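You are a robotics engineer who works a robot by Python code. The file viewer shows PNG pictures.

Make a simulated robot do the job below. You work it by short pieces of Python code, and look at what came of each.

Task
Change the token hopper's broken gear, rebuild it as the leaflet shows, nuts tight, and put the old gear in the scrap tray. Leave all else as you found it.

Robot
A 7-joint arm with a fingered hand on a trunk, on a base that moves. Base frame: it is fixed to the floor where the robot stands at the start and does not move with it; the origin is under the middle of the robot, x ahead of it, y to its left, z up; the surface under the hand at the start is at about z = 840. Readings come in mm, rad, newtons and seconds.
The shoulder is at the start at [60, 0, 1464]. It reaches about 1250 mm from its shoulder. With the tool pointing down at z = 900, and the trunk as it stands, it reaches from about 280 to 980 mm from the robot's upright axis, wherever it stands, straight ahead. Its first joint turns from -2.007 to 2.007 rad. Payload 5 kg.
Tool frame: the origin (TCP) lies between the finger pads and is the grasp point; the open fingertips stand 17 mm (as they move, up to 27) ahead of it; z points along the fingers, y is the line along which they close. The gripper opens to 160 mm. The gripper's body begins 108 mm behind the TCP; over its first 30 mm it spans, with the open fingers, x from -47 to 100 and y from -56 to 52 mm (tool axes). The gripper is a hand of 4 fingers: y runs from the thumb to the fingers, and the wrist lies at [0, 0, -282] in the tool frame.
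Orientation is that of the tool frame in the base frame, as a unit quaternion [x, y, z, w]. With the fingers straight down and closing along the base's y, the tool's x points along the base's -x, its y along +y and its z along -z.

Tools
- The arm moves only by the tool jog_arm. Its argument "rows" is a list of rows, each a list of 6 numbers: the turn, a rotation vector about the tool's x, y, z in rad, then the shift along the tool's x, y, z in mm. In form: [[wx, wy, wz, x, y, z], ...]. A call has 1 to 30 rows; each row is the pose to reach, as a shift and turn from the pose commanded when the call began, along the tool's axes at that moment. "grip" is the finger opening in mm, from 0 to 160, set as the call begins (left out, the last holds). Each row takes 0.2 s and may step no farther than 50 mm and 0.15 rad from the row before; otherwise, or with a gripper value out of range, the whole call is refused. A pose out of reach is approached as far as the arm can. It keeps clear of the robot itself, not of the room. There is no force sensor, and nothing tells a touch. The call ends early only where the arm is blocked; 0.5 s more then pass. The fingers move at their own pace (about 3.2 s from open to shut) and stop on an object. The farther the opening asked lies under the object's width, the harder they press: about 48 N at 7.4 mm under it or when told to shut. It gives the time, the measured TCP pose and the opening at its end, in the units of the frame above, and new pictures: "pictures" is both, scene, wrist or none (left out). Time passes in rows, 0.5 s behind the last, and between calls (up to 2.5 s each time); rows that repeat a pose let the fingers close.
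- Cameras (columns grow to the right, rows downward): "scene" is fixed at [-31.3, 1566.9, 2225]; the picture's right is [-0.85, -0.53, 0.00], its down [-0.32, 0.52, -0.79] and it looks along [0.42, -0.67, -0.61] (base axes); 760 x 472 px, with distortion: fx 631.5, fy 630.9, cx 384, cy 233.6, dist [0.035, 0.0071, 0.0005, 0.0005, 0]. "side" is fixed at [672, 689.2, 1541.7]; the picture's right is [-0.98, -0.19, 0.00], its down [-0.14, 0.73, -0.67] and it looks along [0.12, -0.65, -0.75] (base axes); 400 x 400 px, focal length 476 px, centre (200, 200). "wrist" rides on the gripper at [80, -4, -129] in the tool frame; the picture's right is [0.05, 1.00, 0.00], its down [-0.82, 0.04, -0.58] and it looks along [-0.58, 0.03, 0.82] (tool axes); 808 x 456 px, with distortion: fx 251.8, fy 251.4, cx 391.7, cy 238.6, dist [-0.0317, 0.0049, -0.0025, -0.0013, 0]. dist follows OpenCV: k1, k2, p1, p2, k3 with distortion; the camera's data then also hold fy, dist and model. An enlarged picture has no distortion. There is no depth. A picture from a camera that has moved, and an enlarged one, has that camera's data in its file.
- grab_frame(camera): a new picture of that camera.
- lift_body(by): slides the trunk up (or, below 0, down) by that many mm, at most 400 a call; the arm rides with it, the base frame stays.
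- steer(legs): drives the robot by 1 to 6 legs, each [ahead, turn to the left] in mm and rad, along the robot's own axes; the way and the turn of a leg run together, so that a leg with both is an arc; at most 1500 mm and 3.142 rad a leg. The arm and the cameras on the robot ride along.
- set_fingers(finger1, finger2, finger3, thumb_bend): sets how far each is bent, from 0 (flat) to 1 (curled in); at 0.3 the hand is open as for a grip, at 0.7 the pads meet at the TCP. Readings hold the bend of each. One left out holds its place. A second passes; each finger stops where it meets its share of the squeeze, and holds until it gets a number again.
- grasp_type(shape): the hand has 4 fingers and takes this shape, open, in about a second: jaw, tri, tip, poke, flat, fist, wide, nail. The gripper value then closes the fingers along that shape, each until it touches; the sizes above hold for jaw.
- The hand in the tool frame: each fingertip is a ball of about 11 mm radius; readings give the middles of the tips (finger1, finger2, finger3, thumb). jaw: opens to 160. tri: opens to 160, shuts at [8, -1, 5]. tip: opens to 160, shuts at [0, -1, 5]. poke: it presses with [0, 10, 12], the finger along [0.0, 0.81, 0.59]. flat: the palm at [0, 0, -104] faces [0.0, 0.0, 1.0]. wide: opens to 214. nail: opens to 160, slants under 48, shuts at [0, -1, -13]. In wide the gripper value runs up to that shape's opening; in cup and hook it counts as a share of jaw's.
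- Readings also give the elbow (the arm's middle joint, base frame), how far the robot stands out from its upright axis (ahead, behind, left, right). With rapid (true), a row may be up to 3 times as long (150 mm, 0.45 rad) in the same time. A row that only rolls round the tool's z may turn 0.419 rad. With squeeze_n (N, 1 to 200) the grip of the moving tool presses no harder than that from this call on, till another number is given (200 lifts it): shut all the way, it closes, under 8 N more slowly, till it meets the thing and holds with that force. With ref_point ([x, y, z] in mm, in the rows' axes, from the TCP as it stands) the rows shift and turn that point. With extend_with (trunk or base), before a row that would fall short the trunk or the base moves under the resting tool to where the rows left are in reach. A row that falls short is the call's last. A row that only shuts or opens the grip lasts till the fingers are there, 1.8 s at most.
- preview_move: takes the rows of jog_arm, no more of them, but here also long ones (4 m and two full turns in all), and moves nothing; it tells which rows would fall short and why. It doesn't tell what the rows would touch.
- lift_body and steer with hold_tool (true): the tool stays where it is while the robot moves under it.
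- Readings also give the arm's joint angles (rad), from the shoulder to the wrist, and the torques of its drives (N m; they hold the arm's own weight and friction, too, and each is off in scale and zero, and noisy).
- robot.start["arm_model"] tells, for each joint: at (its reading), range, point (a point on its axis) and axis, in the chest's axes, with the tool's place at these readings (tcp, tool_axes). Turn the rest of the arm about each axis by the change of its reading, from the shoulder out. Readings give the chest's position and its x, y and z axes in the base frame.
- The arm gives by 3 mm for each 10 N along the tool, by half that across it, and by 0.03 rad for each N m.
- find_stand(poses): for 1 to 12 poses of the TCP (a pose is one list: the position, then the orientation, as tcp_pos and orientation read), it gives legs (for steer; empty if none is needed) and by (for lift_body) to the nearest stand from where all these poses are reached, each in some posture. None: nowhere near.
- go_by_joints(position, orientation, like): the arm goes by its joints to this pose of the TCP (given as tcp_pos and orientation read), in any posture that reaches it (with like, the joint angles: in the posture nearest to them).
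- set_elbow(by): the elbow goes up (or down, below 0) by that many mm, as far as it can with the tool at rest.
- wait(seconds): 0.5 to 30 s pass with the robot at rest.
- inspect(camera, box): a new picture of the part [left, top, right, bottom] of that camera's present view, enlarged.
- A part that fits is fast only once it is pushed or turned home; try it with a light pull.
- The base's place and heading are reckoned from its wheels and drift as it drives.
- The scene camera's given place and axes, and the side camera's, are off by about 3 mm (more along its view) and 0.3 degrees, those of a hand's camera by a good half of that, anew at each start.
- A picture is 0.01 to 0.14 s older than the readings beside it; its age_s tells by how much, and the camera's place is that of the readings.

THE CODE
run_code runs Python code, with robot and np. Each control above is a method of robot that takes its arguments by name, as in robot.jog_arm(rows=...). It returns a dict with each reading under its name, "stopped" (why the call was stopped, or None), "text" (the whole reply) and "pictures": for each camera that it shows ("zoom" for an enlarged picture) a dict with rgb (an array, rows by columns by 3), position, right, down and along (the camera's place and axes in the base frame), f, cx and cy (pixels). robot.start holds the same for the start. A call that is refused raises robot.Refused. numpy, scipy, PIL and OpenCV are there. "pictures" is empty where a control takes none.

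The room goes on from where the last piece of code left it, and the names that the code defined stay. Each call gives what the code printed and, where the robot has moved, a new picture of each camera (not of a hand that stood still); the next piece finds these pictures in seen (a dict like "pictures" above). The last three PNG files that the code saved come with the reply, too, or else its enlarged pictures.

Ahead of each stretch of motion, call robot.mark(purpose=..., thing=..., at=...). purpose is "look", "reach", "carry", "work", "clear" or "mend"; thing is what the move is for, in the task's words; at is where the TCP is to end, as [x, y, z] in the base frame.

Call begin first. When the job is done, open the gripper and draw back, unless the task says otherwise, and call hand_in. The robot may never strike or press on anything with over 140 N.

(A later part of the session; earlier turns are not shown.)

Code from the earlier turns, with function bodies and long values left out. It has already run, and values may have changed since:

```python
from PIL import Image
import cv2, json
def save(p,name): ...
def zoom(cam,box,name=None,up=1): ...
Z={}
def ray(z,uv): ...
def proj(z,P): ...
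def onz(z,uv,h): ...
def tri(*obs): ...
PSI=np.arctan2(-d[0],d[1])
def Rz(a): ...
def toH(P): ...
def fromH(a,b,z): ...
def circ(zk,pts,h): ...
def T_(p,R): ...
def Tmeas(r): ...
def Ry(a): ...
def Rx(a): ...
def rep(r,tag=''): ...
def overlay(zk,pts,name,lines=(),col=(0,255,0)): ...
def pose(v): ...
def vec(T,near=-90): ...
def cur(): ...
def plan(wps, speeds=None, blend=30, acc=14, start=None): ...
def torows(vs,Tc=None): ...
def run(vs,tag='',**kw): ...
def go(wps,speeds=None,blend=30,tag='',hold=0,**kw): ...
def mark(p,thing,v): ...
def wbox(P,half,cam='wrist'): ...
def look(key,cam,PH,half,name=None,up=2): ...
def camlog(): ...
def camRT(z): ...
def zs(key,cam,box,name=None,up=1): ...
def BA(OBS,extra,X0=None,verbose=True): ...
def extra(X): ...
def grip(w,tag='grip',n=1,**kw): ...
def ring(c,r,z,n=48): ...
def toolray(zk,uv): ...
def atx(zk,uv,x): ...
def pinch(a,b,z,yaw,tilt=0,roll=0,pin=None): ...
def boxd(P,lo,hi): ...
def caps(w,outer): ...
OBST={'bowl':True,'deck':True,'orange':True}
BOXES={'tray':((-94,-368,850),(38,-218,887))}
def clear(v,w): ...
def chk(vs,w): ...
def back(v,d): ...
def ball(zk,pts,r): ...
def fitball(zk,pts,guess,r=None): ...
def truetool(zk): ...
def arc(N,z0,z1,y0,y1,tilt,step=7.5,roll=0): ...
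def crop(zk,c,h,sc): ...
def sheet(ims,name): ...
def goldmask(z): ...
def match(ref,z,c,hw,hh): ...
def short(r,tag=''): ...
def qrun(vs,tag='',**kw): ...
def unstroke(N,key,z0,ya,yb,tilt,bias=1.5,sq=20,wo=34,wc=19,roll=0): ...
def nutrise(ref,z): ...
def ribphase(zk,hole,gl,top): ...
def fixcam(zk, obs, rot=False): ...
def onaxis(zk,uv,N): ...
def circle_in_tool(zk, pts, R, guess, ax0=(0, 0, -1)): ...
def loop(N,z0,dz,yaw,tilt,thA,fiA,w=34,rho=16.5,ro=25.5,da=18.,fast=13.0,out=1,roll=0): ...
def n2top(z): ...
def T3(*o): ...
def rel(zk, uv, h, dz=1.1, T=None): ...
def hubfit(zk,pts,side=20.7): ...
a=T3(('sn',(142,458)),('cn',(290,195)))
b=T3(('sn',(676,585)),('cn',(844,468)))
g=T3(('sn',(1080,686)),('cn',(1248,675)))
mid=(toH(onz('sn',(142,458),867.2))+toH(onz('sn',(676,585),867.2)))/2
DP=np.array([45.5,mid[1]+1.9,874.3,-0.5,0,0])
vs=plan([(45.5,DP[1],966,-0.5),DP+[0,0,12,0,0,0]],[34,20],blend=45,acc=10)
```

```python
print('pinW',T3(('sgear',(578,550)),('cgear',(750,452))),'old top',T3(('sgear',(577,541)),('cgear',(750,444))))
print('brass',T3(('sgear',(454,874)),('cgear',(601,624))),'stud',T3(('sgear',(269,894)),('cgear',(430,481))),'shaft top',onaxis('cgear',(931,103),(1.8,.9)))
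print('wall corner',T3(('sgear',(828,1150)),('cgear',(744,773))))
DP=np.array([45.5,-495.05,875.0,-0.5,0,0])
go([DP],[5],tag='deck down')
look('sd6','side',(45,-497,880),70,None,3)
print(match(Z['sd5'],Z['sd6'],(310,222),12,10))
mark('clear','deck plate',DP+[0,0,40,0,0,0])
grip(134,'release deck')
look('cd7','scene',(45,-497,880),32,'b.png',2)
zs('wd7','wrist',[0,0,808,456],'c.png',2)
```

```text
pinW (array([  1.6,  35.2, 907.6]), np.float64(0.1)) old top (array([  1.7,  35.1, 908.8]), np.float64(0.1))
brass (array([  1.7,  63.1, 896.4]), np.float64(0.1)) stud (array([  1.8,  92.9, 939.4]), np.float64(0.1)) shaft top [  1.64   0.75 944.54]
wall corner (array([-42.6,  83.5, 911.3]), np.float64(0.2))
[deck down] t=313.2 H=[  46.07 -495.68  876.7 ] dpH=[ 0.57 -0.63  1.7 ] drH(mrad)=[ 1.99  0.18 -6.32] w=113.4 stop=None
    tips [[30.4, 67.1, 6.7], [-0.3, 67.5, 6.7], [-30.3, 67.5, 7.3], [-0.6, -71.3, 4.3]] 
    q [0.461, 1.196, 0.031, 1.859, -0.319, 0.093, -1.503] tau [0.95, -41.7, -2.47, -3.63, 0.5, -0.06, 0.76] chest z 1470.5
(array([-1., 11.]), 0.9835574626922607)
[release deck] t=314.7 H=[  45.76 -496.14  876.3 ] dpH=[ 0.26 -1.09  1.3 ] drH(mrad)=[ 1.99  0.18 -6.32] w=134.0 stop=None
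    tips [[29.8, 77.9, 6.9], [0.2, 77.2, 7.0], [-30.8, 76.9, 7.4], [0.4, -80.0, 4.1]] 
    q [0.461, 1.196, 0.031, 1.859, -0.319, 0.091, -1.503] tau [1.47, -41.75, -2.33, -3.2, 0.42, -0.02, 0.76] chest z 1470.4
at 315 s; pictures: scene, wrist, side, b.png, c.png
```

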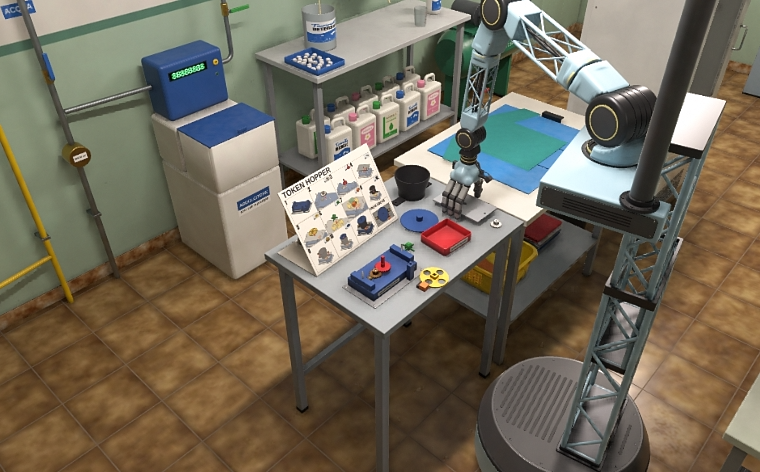

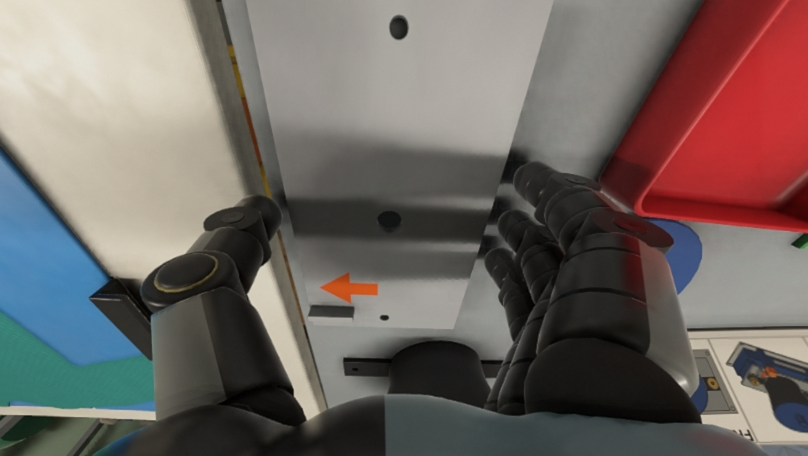

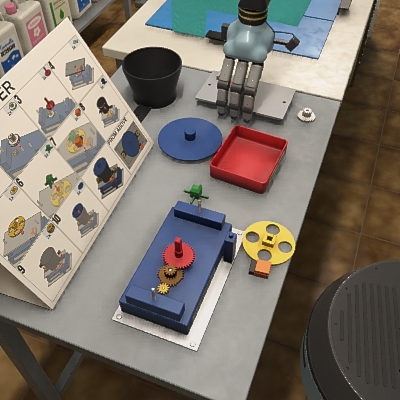

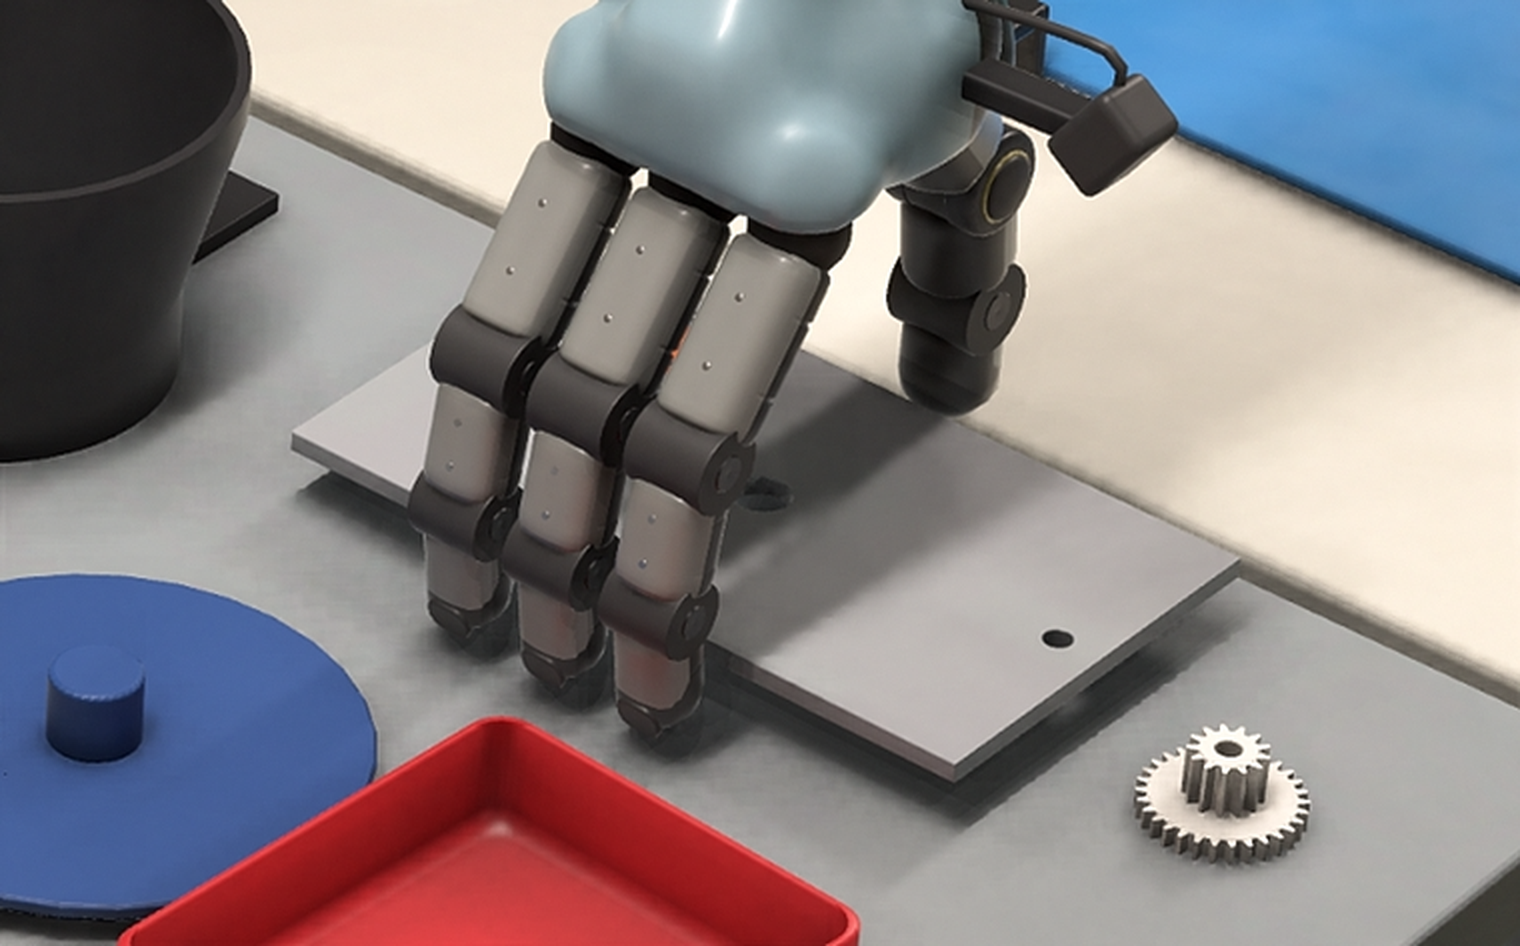

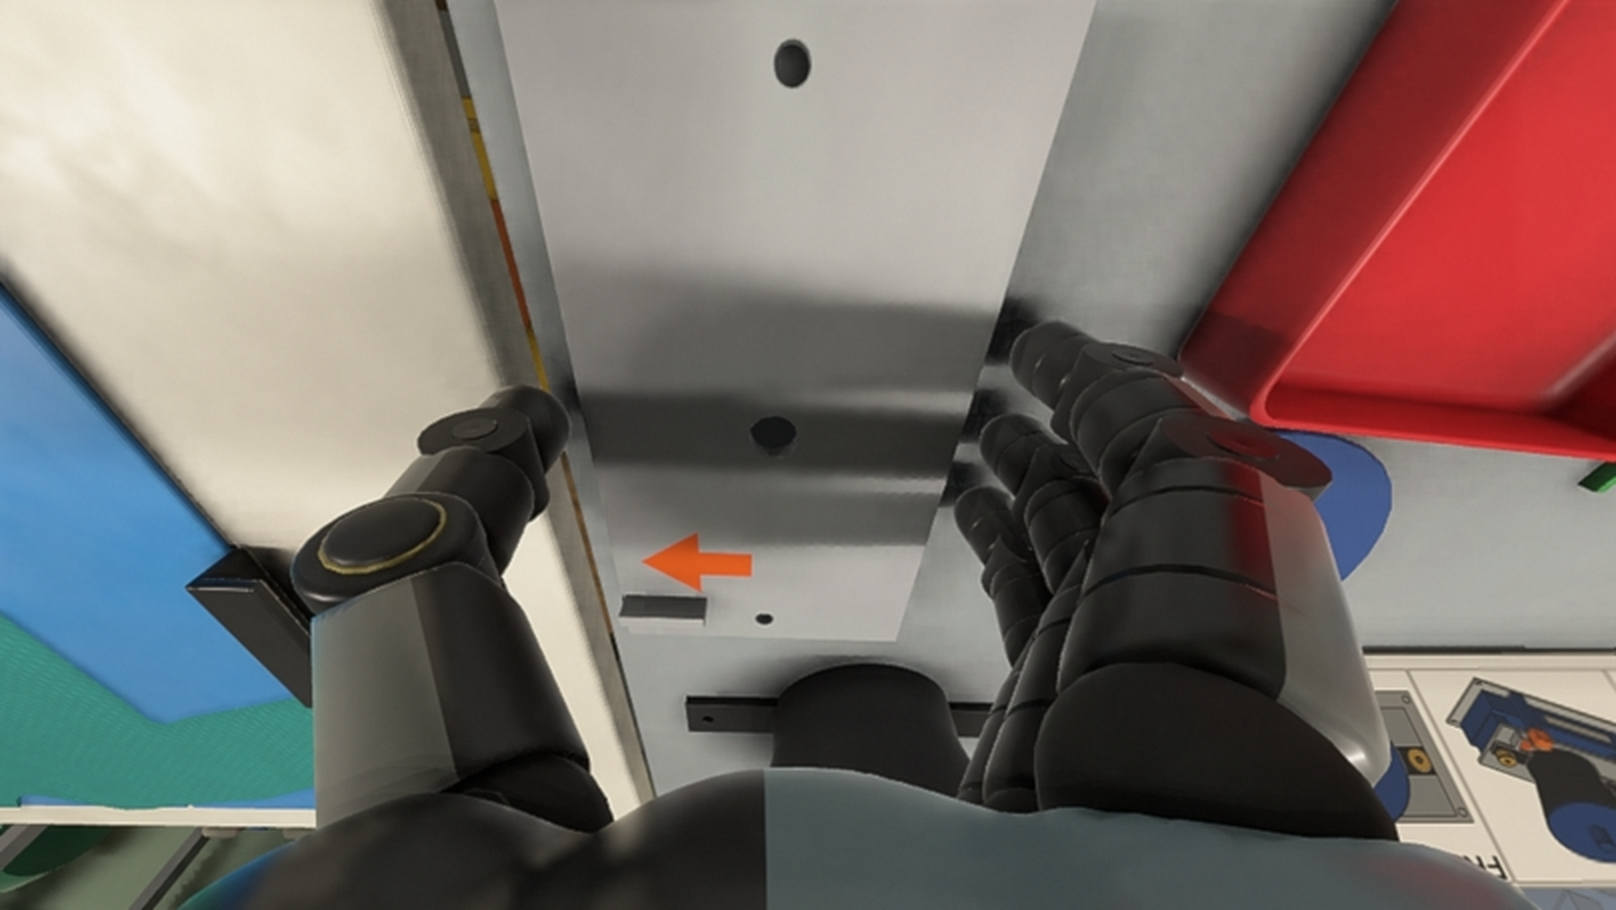

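```python
OBST['deck']=False
BOXES['deckP']=((-61,-557,850),(151,-434,886))
BOXES['wall1']=((-43,83,850),(47,105,911.5)); BOXES['wall2']=((-43,-103,850),(47,-81,911.5))
BOXES['stud1']=((-1.5,89.5,850),(5,96,939.5)); BOXES['stud2']=((-1.5,-94.5,850),(5,-88,939.5))
go([DP+[0,0,55,0,0,0]],[25],tag='off deck')
r=robot.grasp_type(shape='tip'); rep(r,'tip')
RG=np.array([1.3,1.0,937.0,0,0,0])
mark('reach','red gear',RG)
vs=plan([(35,-400,985,0),(1.3,1.0,985,0),(1.3,1.0,968,0)],[45,45,12],blend=[50,16])
chk(vs[-6:],40)
run(vs,'over red',grip=22)
zs('wr1','wrist',[290,130,490,243],'a.png',2)
zs('wr1f','wrist',[0,0,808,456],'b.png',2)
```

```text
[off deck] t=315.9 H=[  45.34 -496.63  932.  ] dpH=[-0.16 -1.58  2.  ] drH(mrad)=[ 2.17 -1.81 -6.32] w=133.9 stop=None
    tips [[29.8, 77.9, 6.9], [0.2, 77.2, 7.0], [-30.8, 76.9, 7.4], [0.1, -78.6, 3.9]] 
    q [0.476, 1.089, 0.049, 1.925, -0.328, 0.133, -1.499] tau [1.57, -40.42, -1.66, -4.12, 0.44, 0.04, 0.76] chest z 1470.4
[tip] t=316.8 H=[  45.55 -496.69  931.6 ] dpH=[ 0.05 -1.64  1.6 ] drH(mrad)=[ 1.99  0.18 -6.32] w=159.9 stop=None
    tips [[30.0, 119.1, -11.3], [0.2, 89.5, 6.5], [-29.8, 123.4, -12.6], [-0.3, -92.9, 3.9]] 
    q [0.476, 1.091, 0.049, 1.925, -0.328, 0.134, -1.501] tau [1.11, -40.89, -2.0, -3.87, 0.45, -0.07, 0.75] chest z 1470.4
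6 rows; clearance bowl,deck,orange,rib,leaflet,table,boxes [1009.    63.    47.6 1009.   164.8  100.    23.7] [0 5 0 0 0 5 5]
[over red] t=320.3 H=[  1.71   2.17 970.1 ] dpH=[0.41 1.17 2.1 ] drH(mrad)=[-1.8  -2.18  1.07] w=21.8 stop=None
    tips [[30.5, 124.0, -14.5], [0.2, 21.2, 6.3], [-29.9, 120.8, -11.2], [0.6, -23.5, 4.2]] 
    q [-0.445, 1.042, -0.012, 1.831, 0.03, 0.269, -0.977] tau [1.25, -42.56, -2.19, -5.9, 0.37, -0.18, 0.75] chest z 1470.6
at 320 s; pictures: scene, wrist, side, a.png, b.png
```

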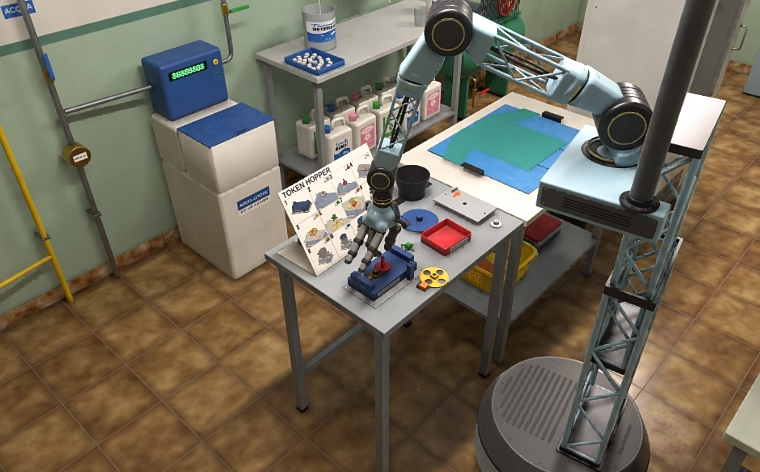

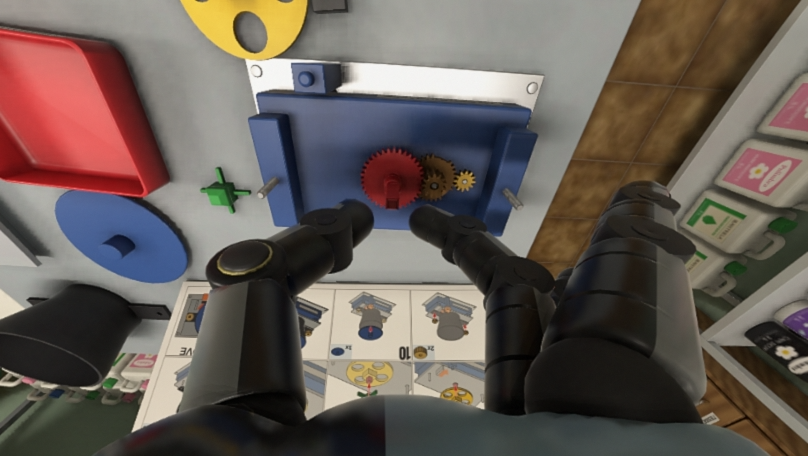

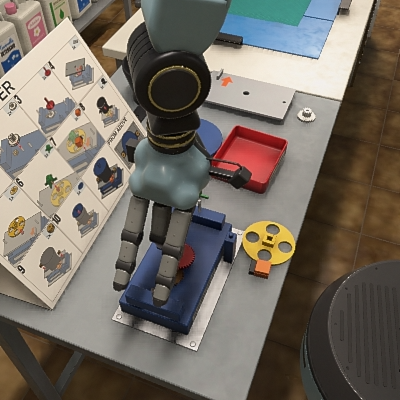

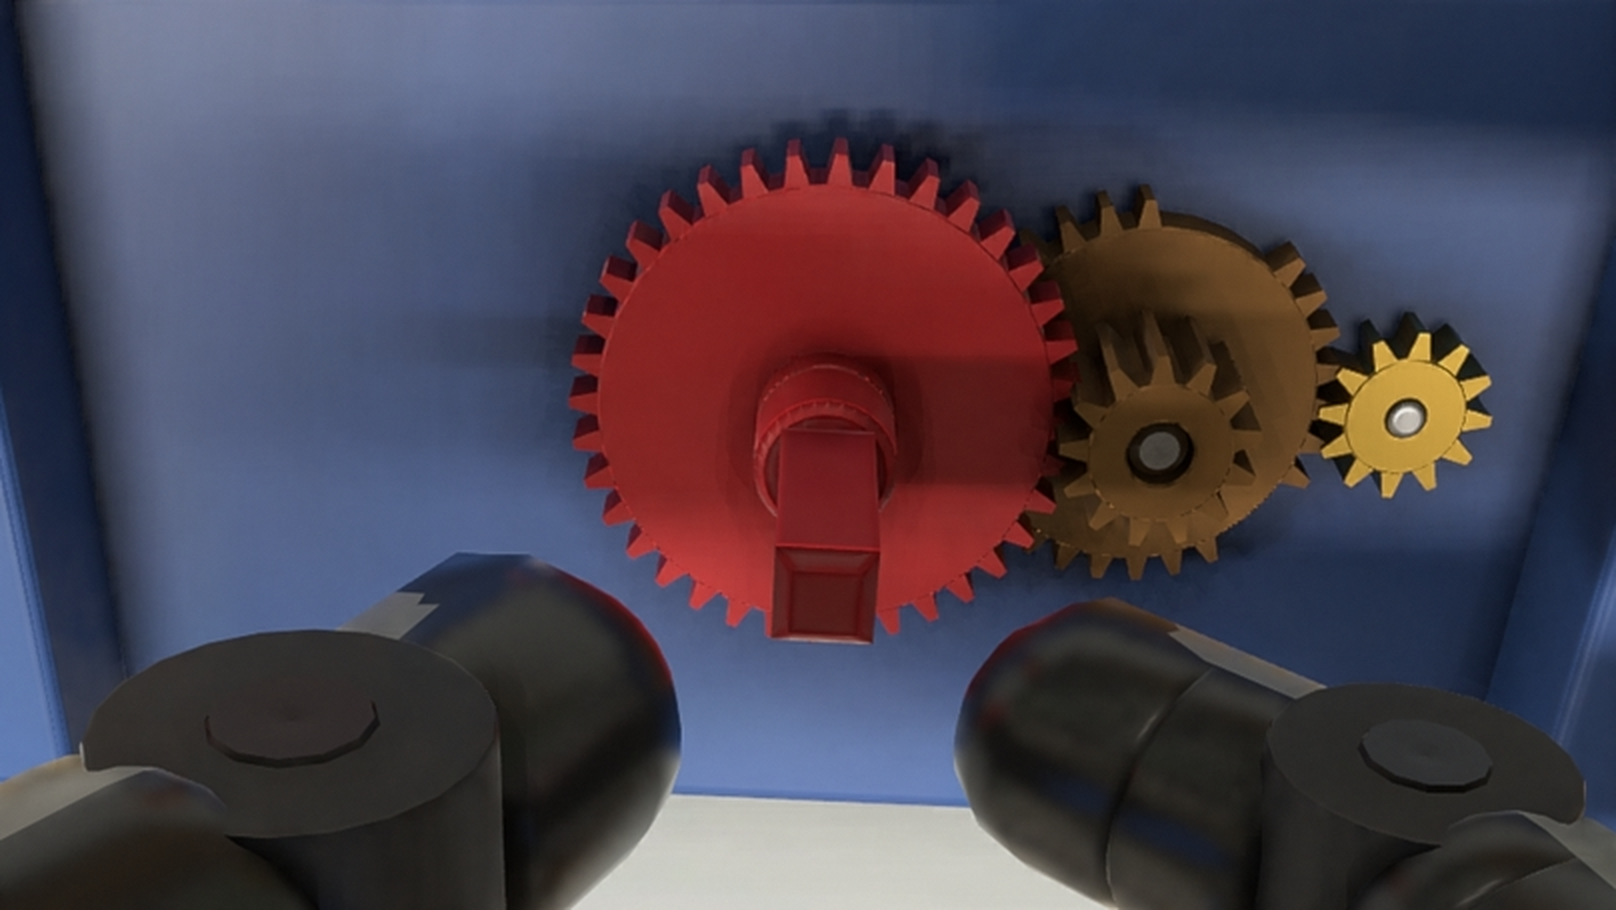

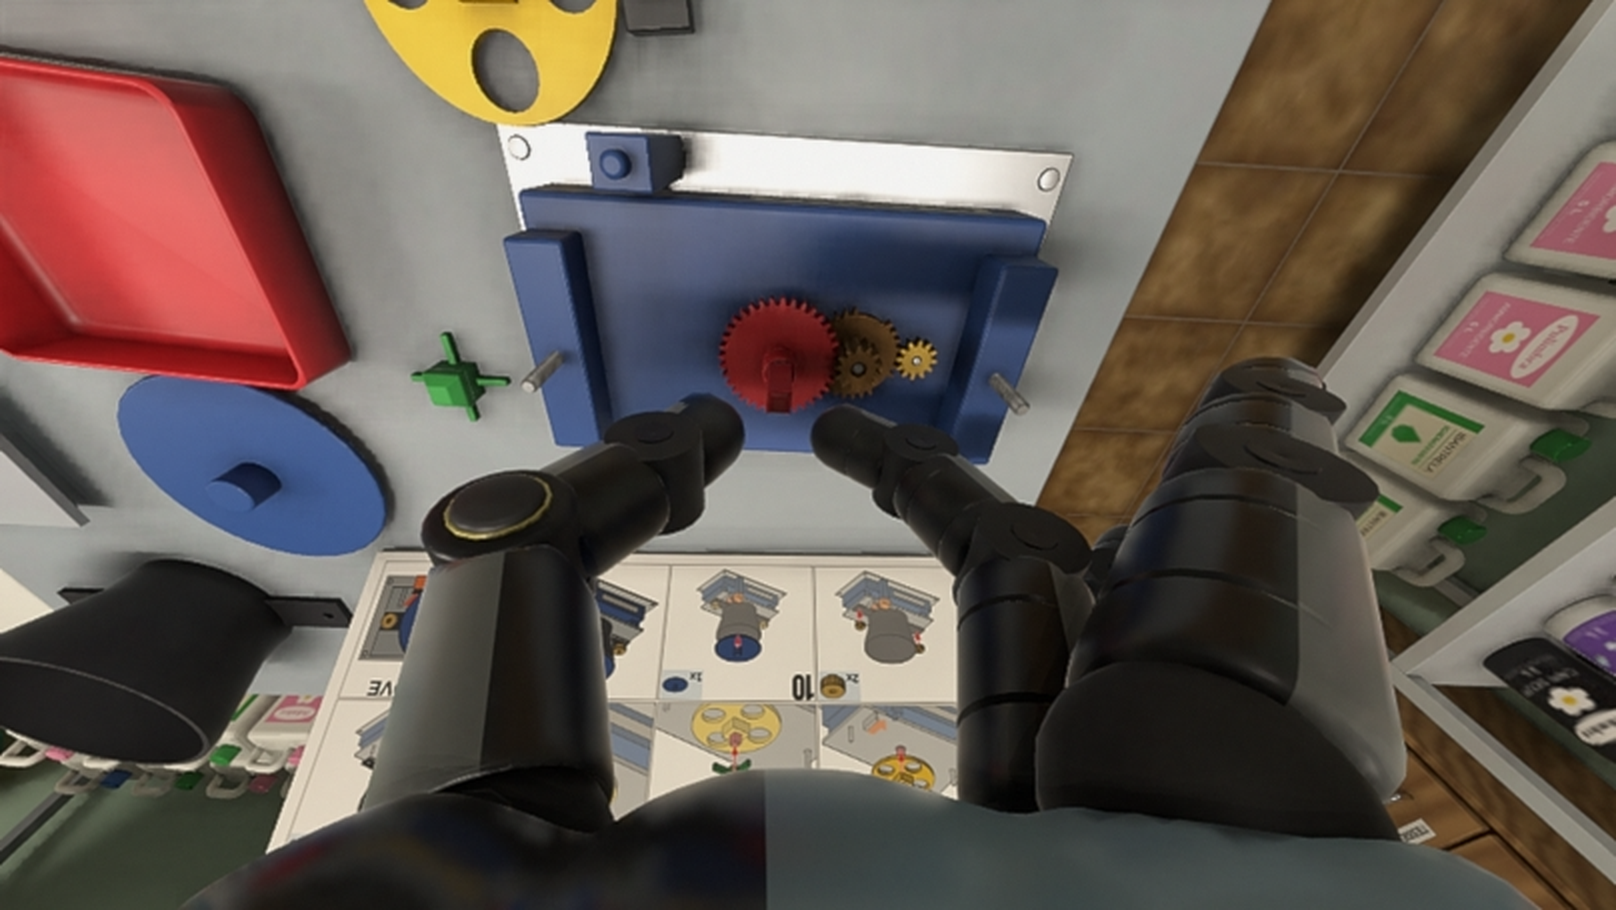

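```python
PW=np.array([1.65,35.15]); PB=np.array([1.7,63.1]); PC=np.array([1.7,0.85])
Z['wr1']['st']=Z['wr1f']['st']
print(fixcam('wr1f',[((1.85,92.9,939.4),(1022,407)),((1.8,-91.0,939.5),(529,386)),('scrB',(1047,179)),('scrC',(518,147)),((*PW,907.6),(1160,451),'wr1'),((*PB,896.4),(1406,417),'wr1')]))
print(vec(truetool('wr1'),0))
print('shaft',T3(('wr1',(826,604)),('cgear',(931,103))))
def ortho(zk,c,h,half,sc=10):
    z=Z[zk]; g=np.arange(-half,half,1/sc)+0.5/sc
    A,B=np.meshgrid(-g,-g,indexing='ij')   # rows: a down from +a ; cols: b from +b to -b (robot's view)
    P=np.stack([c[0]+A,c[1]+B,np.full_like(A,h)],-1).reshape(-1,3)
    Pw=P@Rz(PSI).T+fromH(0,0,0)
    uv=proj(z,Pw)/z['up']
    m=uv.reshape(len(g),len(g),2).astype(np.float32)-0.5
    return Image.fromarray(cv2.remap(np.asarray(z['rgb']).astype(np.uint8),m[...,0],m[...,1],cv2.INTER_CUBIC))
# heights of the wheel tops from matching tooth corners
print('red tooth',T3(('wr1',(1069,348)),('sgear',(768,520))),T3(('wr1',(1069,348)),('sgear',(717,523))),T3(('wr1',(1069,348)),('sgear',(816,512))))
print('old tooth',T3(('wr1',(1149,200)),('sgear',(812,687))),T3(('wr1',(1297,263)),('sgear',(684,814))))
print('brass tooth',T3(('wr1',(1423,334)),('sgear',(556,914))),T3(('wr1',(1423,334)),('sgear',(560,870))))
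print('floor',T3(('wr1',(1146,185)),('sgear',(812,720))),T3(('wr1',(1290,243)),('sgear',(688,846))))
sheet([ortho('wr1',PW,908.8,14,20),ortho('sgear',PW,908.8,14,20)],'a.png')
```

```text
(array([ 0.18,  0.9 , -0.56,  0.93, -0.15, -0.55]), np.float64(2.9852418937456946))
[  1.57   0.78 971.37  -0.    -0.13   0.05]
shaft (array([  1.5,   1. , 944.9]), np.float64(0.1))
red tooth (array([-10.1,  24.9, 906.3]), np.float64(2.1)) (array([ -6.9,  25.3, 902.7]), np.float64(0.3)) (array([-13.2,  24.5, 910.2]), np.float64(3.7))
old tooth (array([-19.1,  32.8, 893.7]), np.float64(0.1)) (array([-13.7,  49. , 893.8]), np.float64(0.2))
brass tooth (array([ -7.6,  63.1, 895.5]), np.float64(0.3)) (array([ -8.4,  61.6, 900.1]), np.float64(0.5))
floor (array([-19.2,  33.2, 888.7]), np.float64(0.1)) (array([-14. ,  49.1, 888.8]), np.float64(0.1))
at 320 s; pictures: a.png
```

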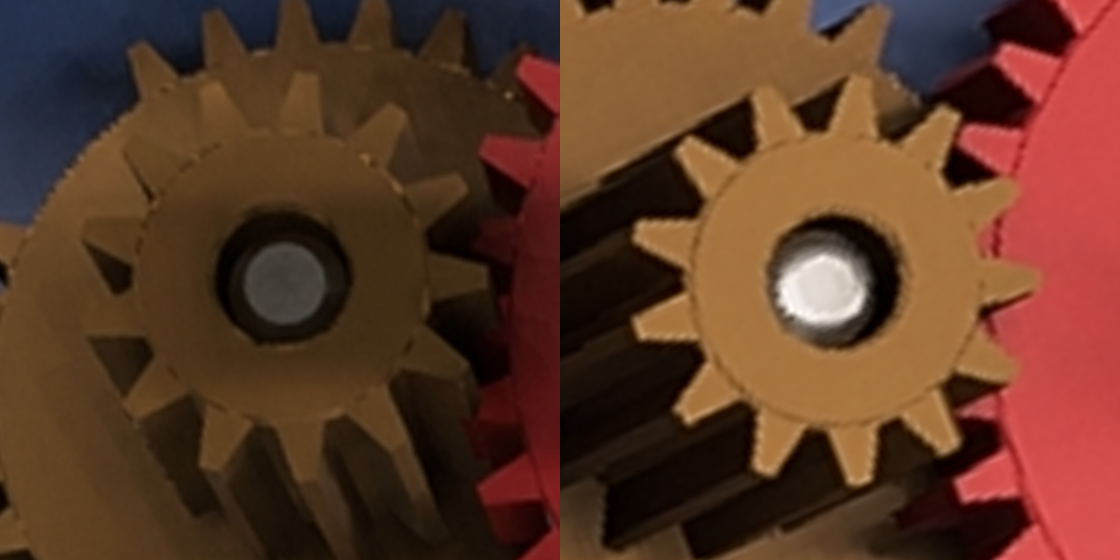

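```python
sheet([ortho('wr1',PW+[0,8],893.7,36,10),ortho('wr1',PC,902.5,36,10)],'a.png')
look('sng','side',(-104,-489,860),33.4,None,3); look('cng','scene',(-104,-489,860),12,None,2)
NG=np.array([-104.1,-488.9])
sheet([ortho('sng',NG,871,25,12),ortho('cng',NG,871,25,12)],'b.png')
sheet([ortho('sng',NG,856,25,12),ortho('cng',NG,856,25,12)],'c.png')
```

```text
at 320 s; pictures: a.png, b.png, c.png
```

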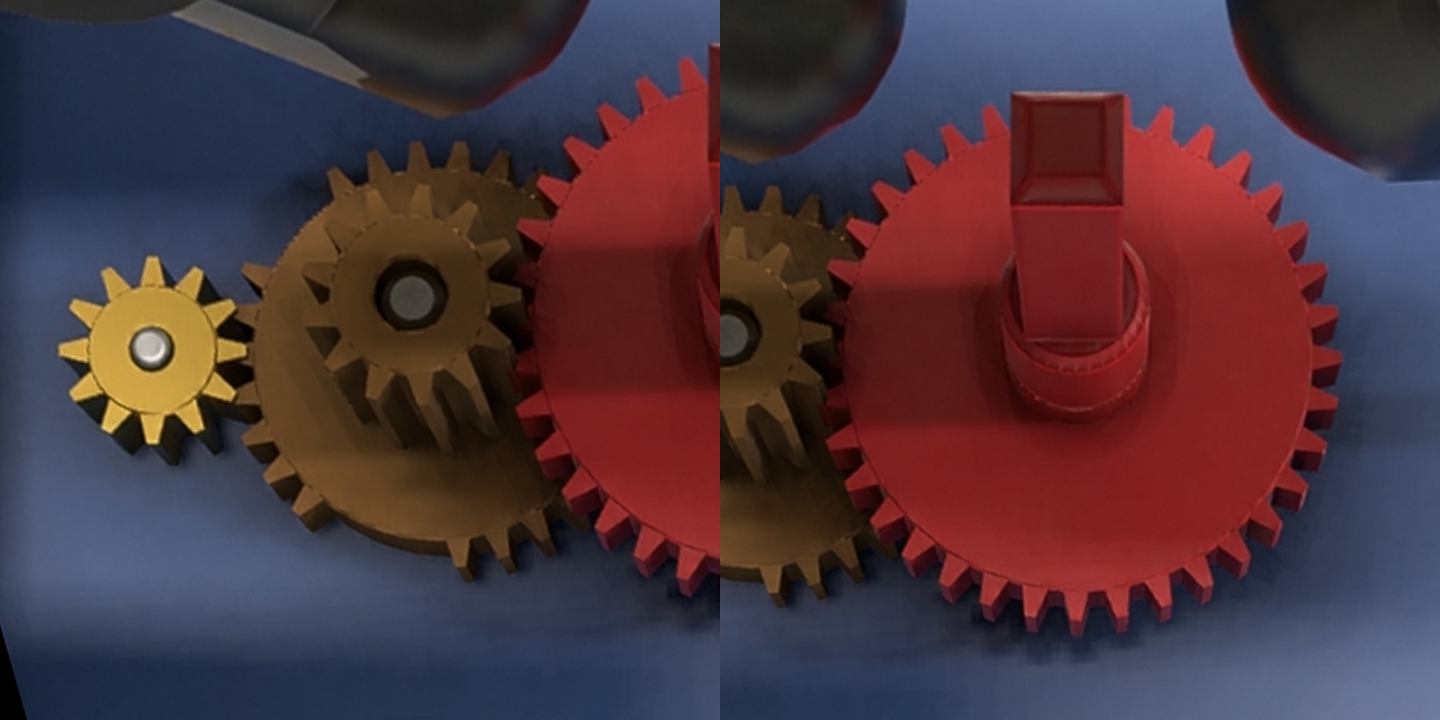

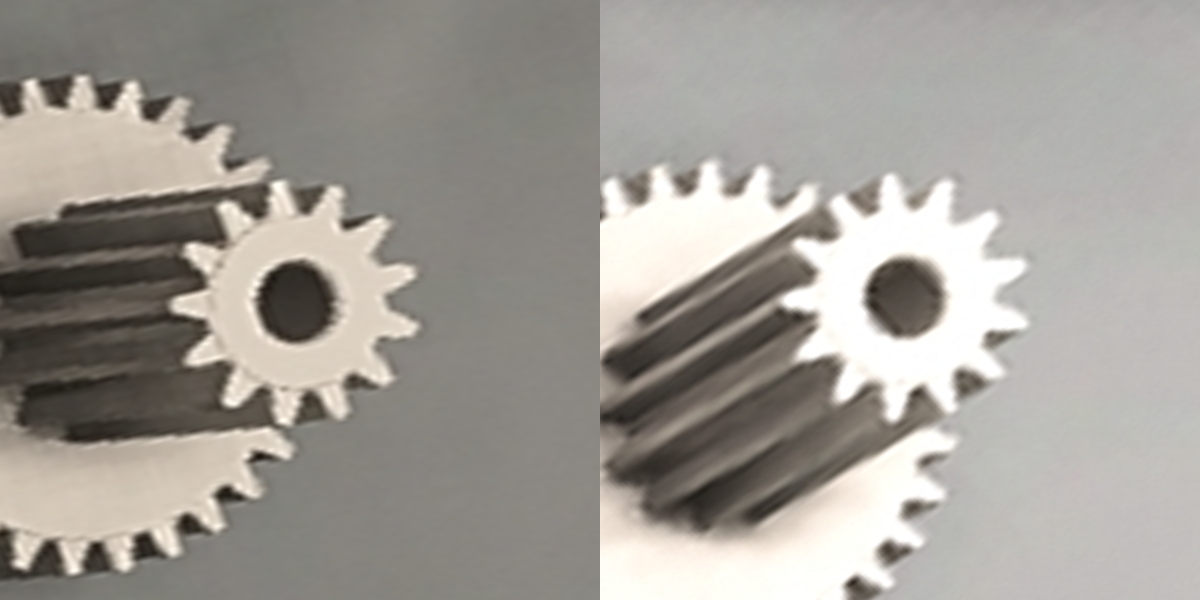

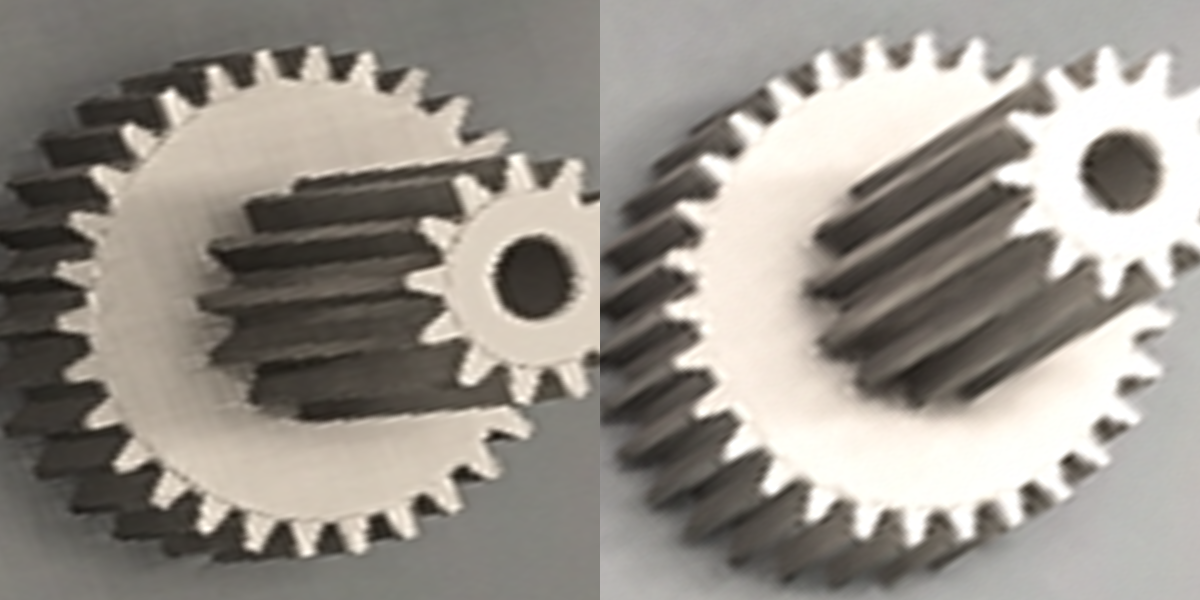

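```python
RG=pinch(1.3,1.15,931.3,0,0,-3.5)
mark('reach','red gear',RG)
vs=plan([RG],[14]); chk(vs,22)
run(vs,'at red')
zs('wr2','wrist',[290,130,490,243],None,2)
grip(0,'pinch red',squeeze_n=14)
zs('wr3','wrist',[290,130,490,243],'a.png',2)
look('cr3','scene',(0,10,915),19,'b.png',2)
```

```text
3 rows; clearance bowl,deck,orange,rib,leaflet,table,boxes [1009.    32.    42.  1009.   150.9   69.    12.3] [0 2 2 0 2 2 2]
[at red] t=321.4 H=[ -1.47   1.77 937.2 ] dpH=[-2.77  0.88  1.71] drH(mrad)=[-8.73 -1.14  0.85] w=21.9 stop=None
    tips [[29.8, 122.8, -12.8], [0.2, 21.2, 6.3], [-30.4, 120.3, -12.0], [0.6, -23.5, 4.2]] 
    q [-0.375, 1.1, 0.047, 1.824, 0.023, 0.187, -1.012] tau [2.33, -42.07, -2.09, -5.72, 0.41, -0.24, 0.75] chest z 1470.8
[pinch red] t=323.1 H=[ -0.39   0.35 937.9 ] dpH=[-1.69 -0.55  2.41] drH(mrad)=[-6.74 -0.89 -1.13] w=6.0 stop=None
    tips [[30.4, 107.6, -1.6], [0.2, 12.3, 6.0], [-30.1, 108.7, -3.3], [-0.5, -14.5, 3.8]] 
    q [-0.375, 1.1, 0.047, 1.824, 0.023, 0.188, -1.012] tau [1.5, -42.76, -1.82, -5.46, 0.45, -0.11, 0.75] chest z 1470.7
at 323 s; pictures: scene, wrist, side, a.png, b.png
```

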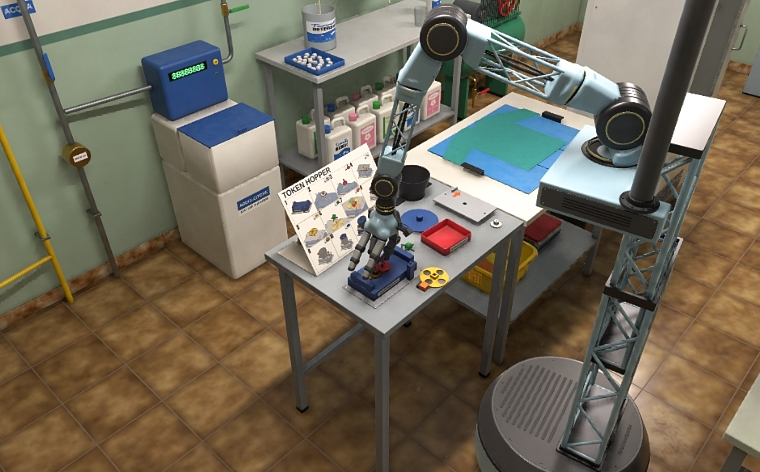

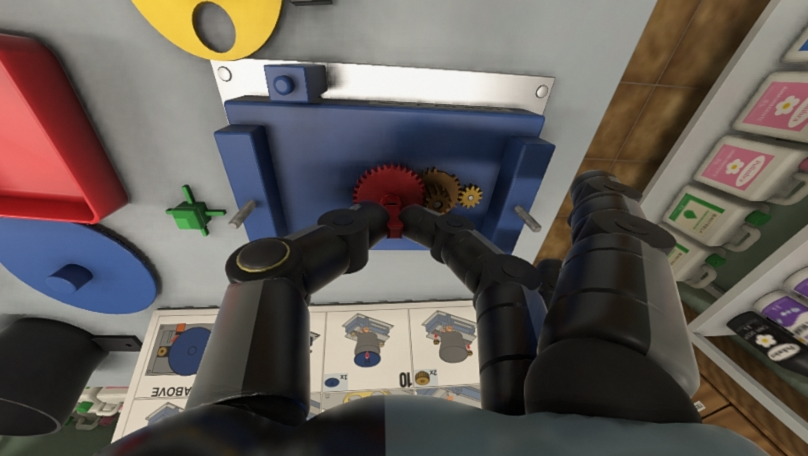

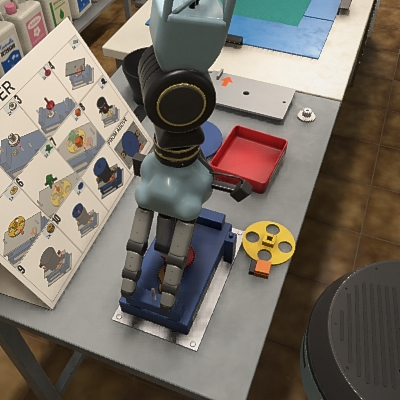

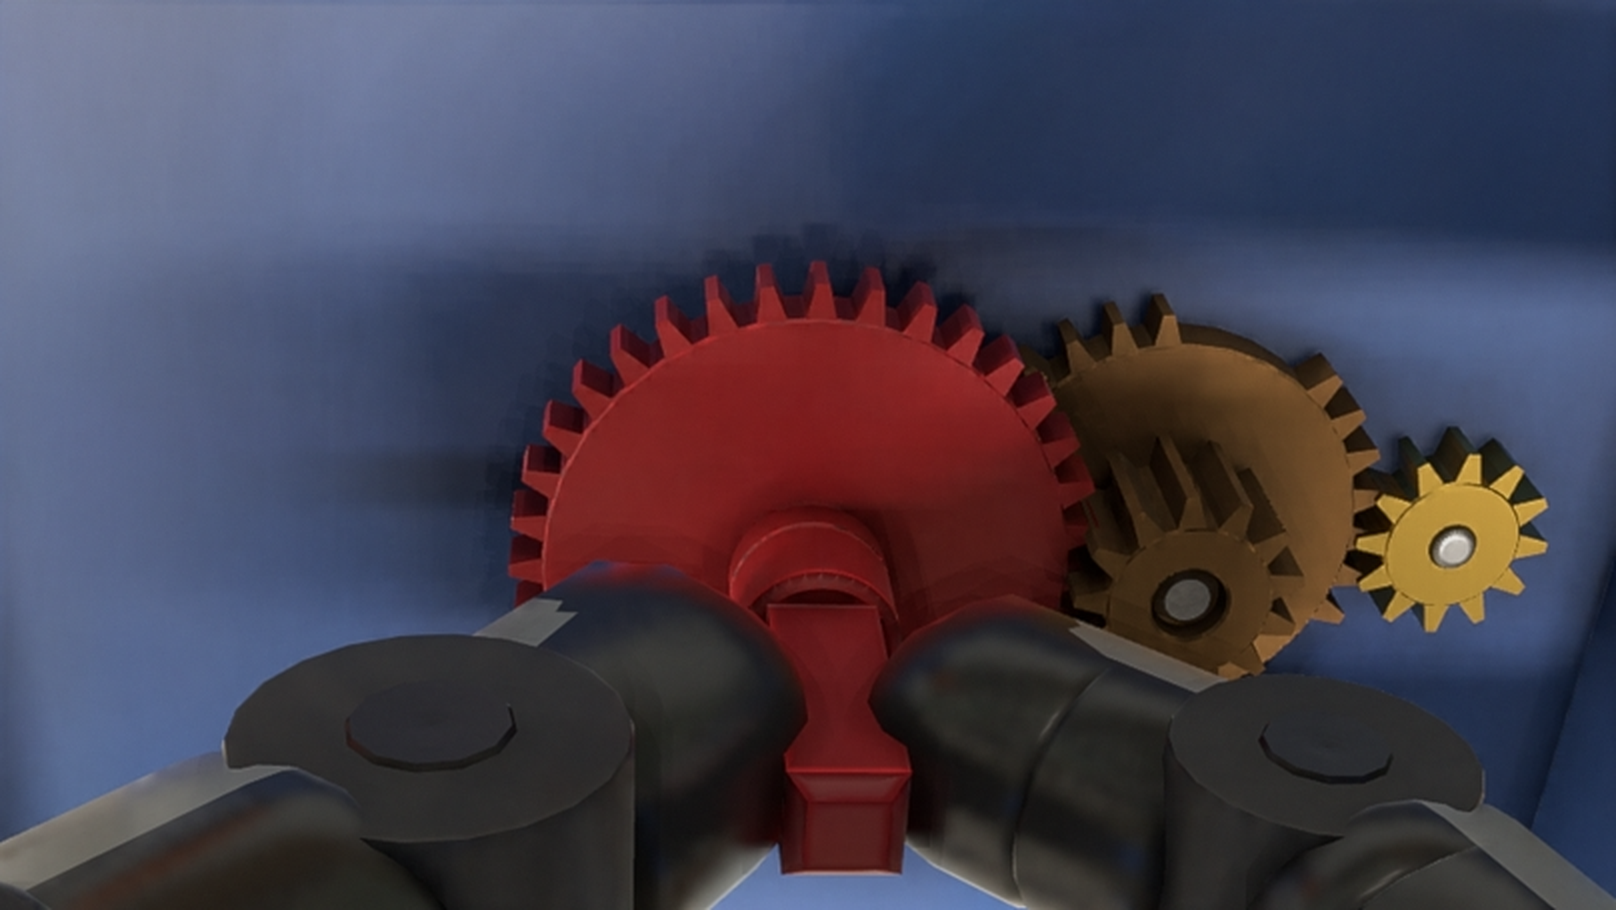

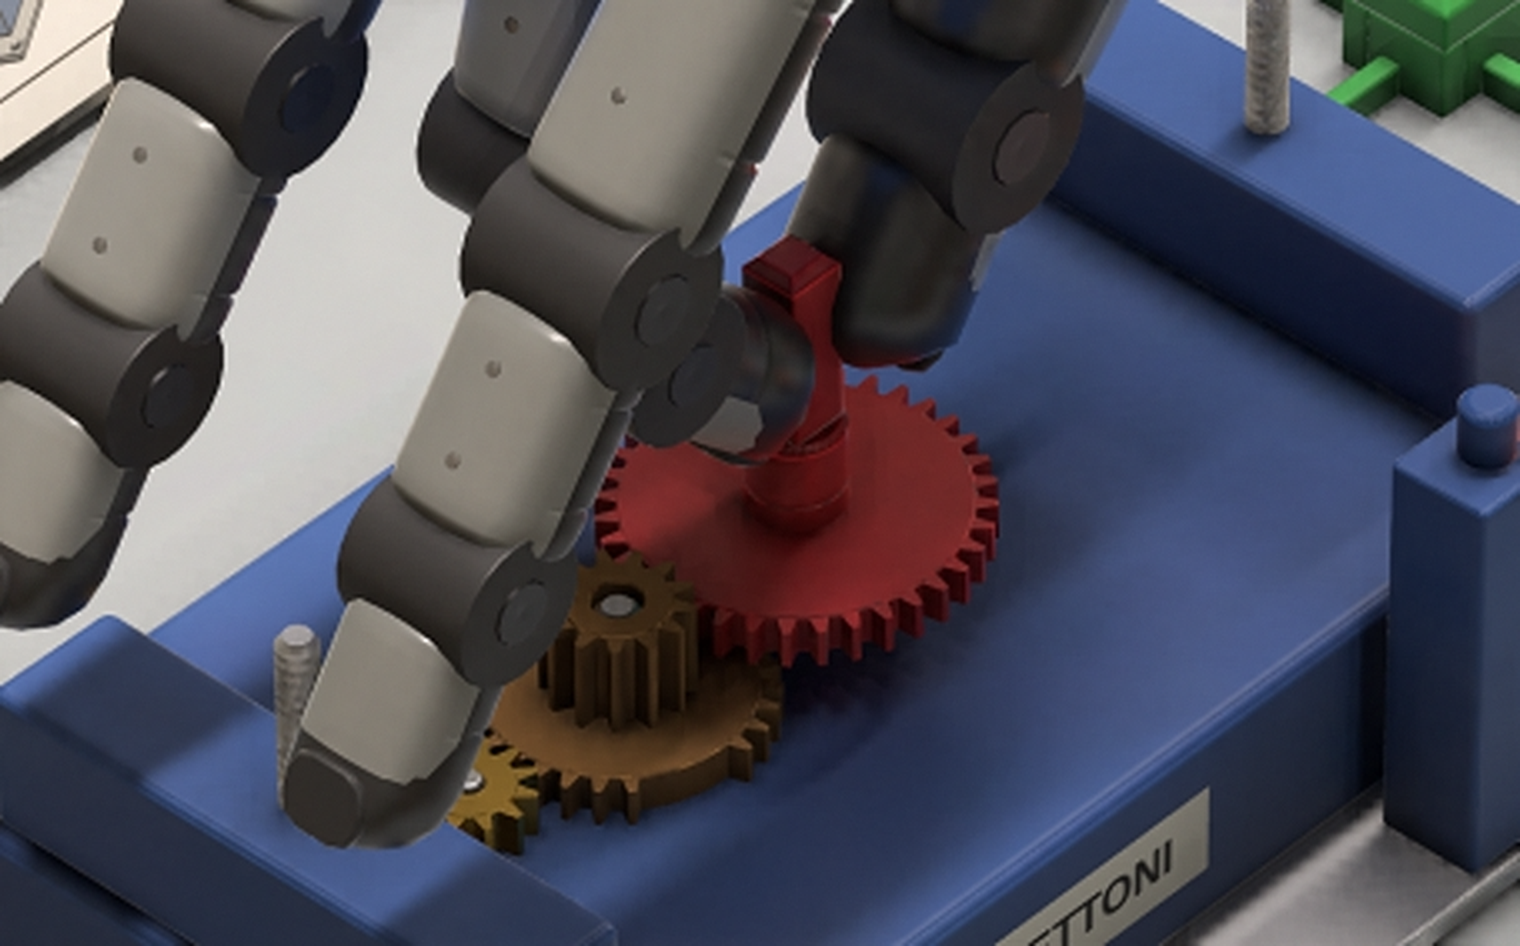

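```python
RP=pinch(-125,70,894.0,0,0,-3.5)
mark('carry','red gear',RP)
go([RG+[0.6,0,32,0,0,0]],[8],tag='red up')
zs('wr4','wrist',[290,130,490,243],'a.png',2)
look('cr4','scene',(0,10,925),19,'b.png',2)
look('sr4','side',(0,10,925),33.4,'c.png',2)
```

```text
[red up] t=324.6 H=[  2.92   0.06 969.2 ] dpH=[ 1.02 -0.84  1.71] drH(mrad)=[-6.74 -0.89 -1.13] w=6.0 stop=None
    tips [[29.9, 94.1, 5.3], [0.2, 12.3, 6.0], [-30.1, 99.0, 2.6], [-0.5, -14.5, 3.8]] 
    q [-0.372, 1.04, 0.049, 1.854, 0.017, 0.216, -1.007] tau [1.11, -41.51, -1.87, -5.78, 0.56, -0.05, 0.79] chest z 1470.7
at 325 s; pictures: scene, wrist, side, a.png, b.png, c.png
```

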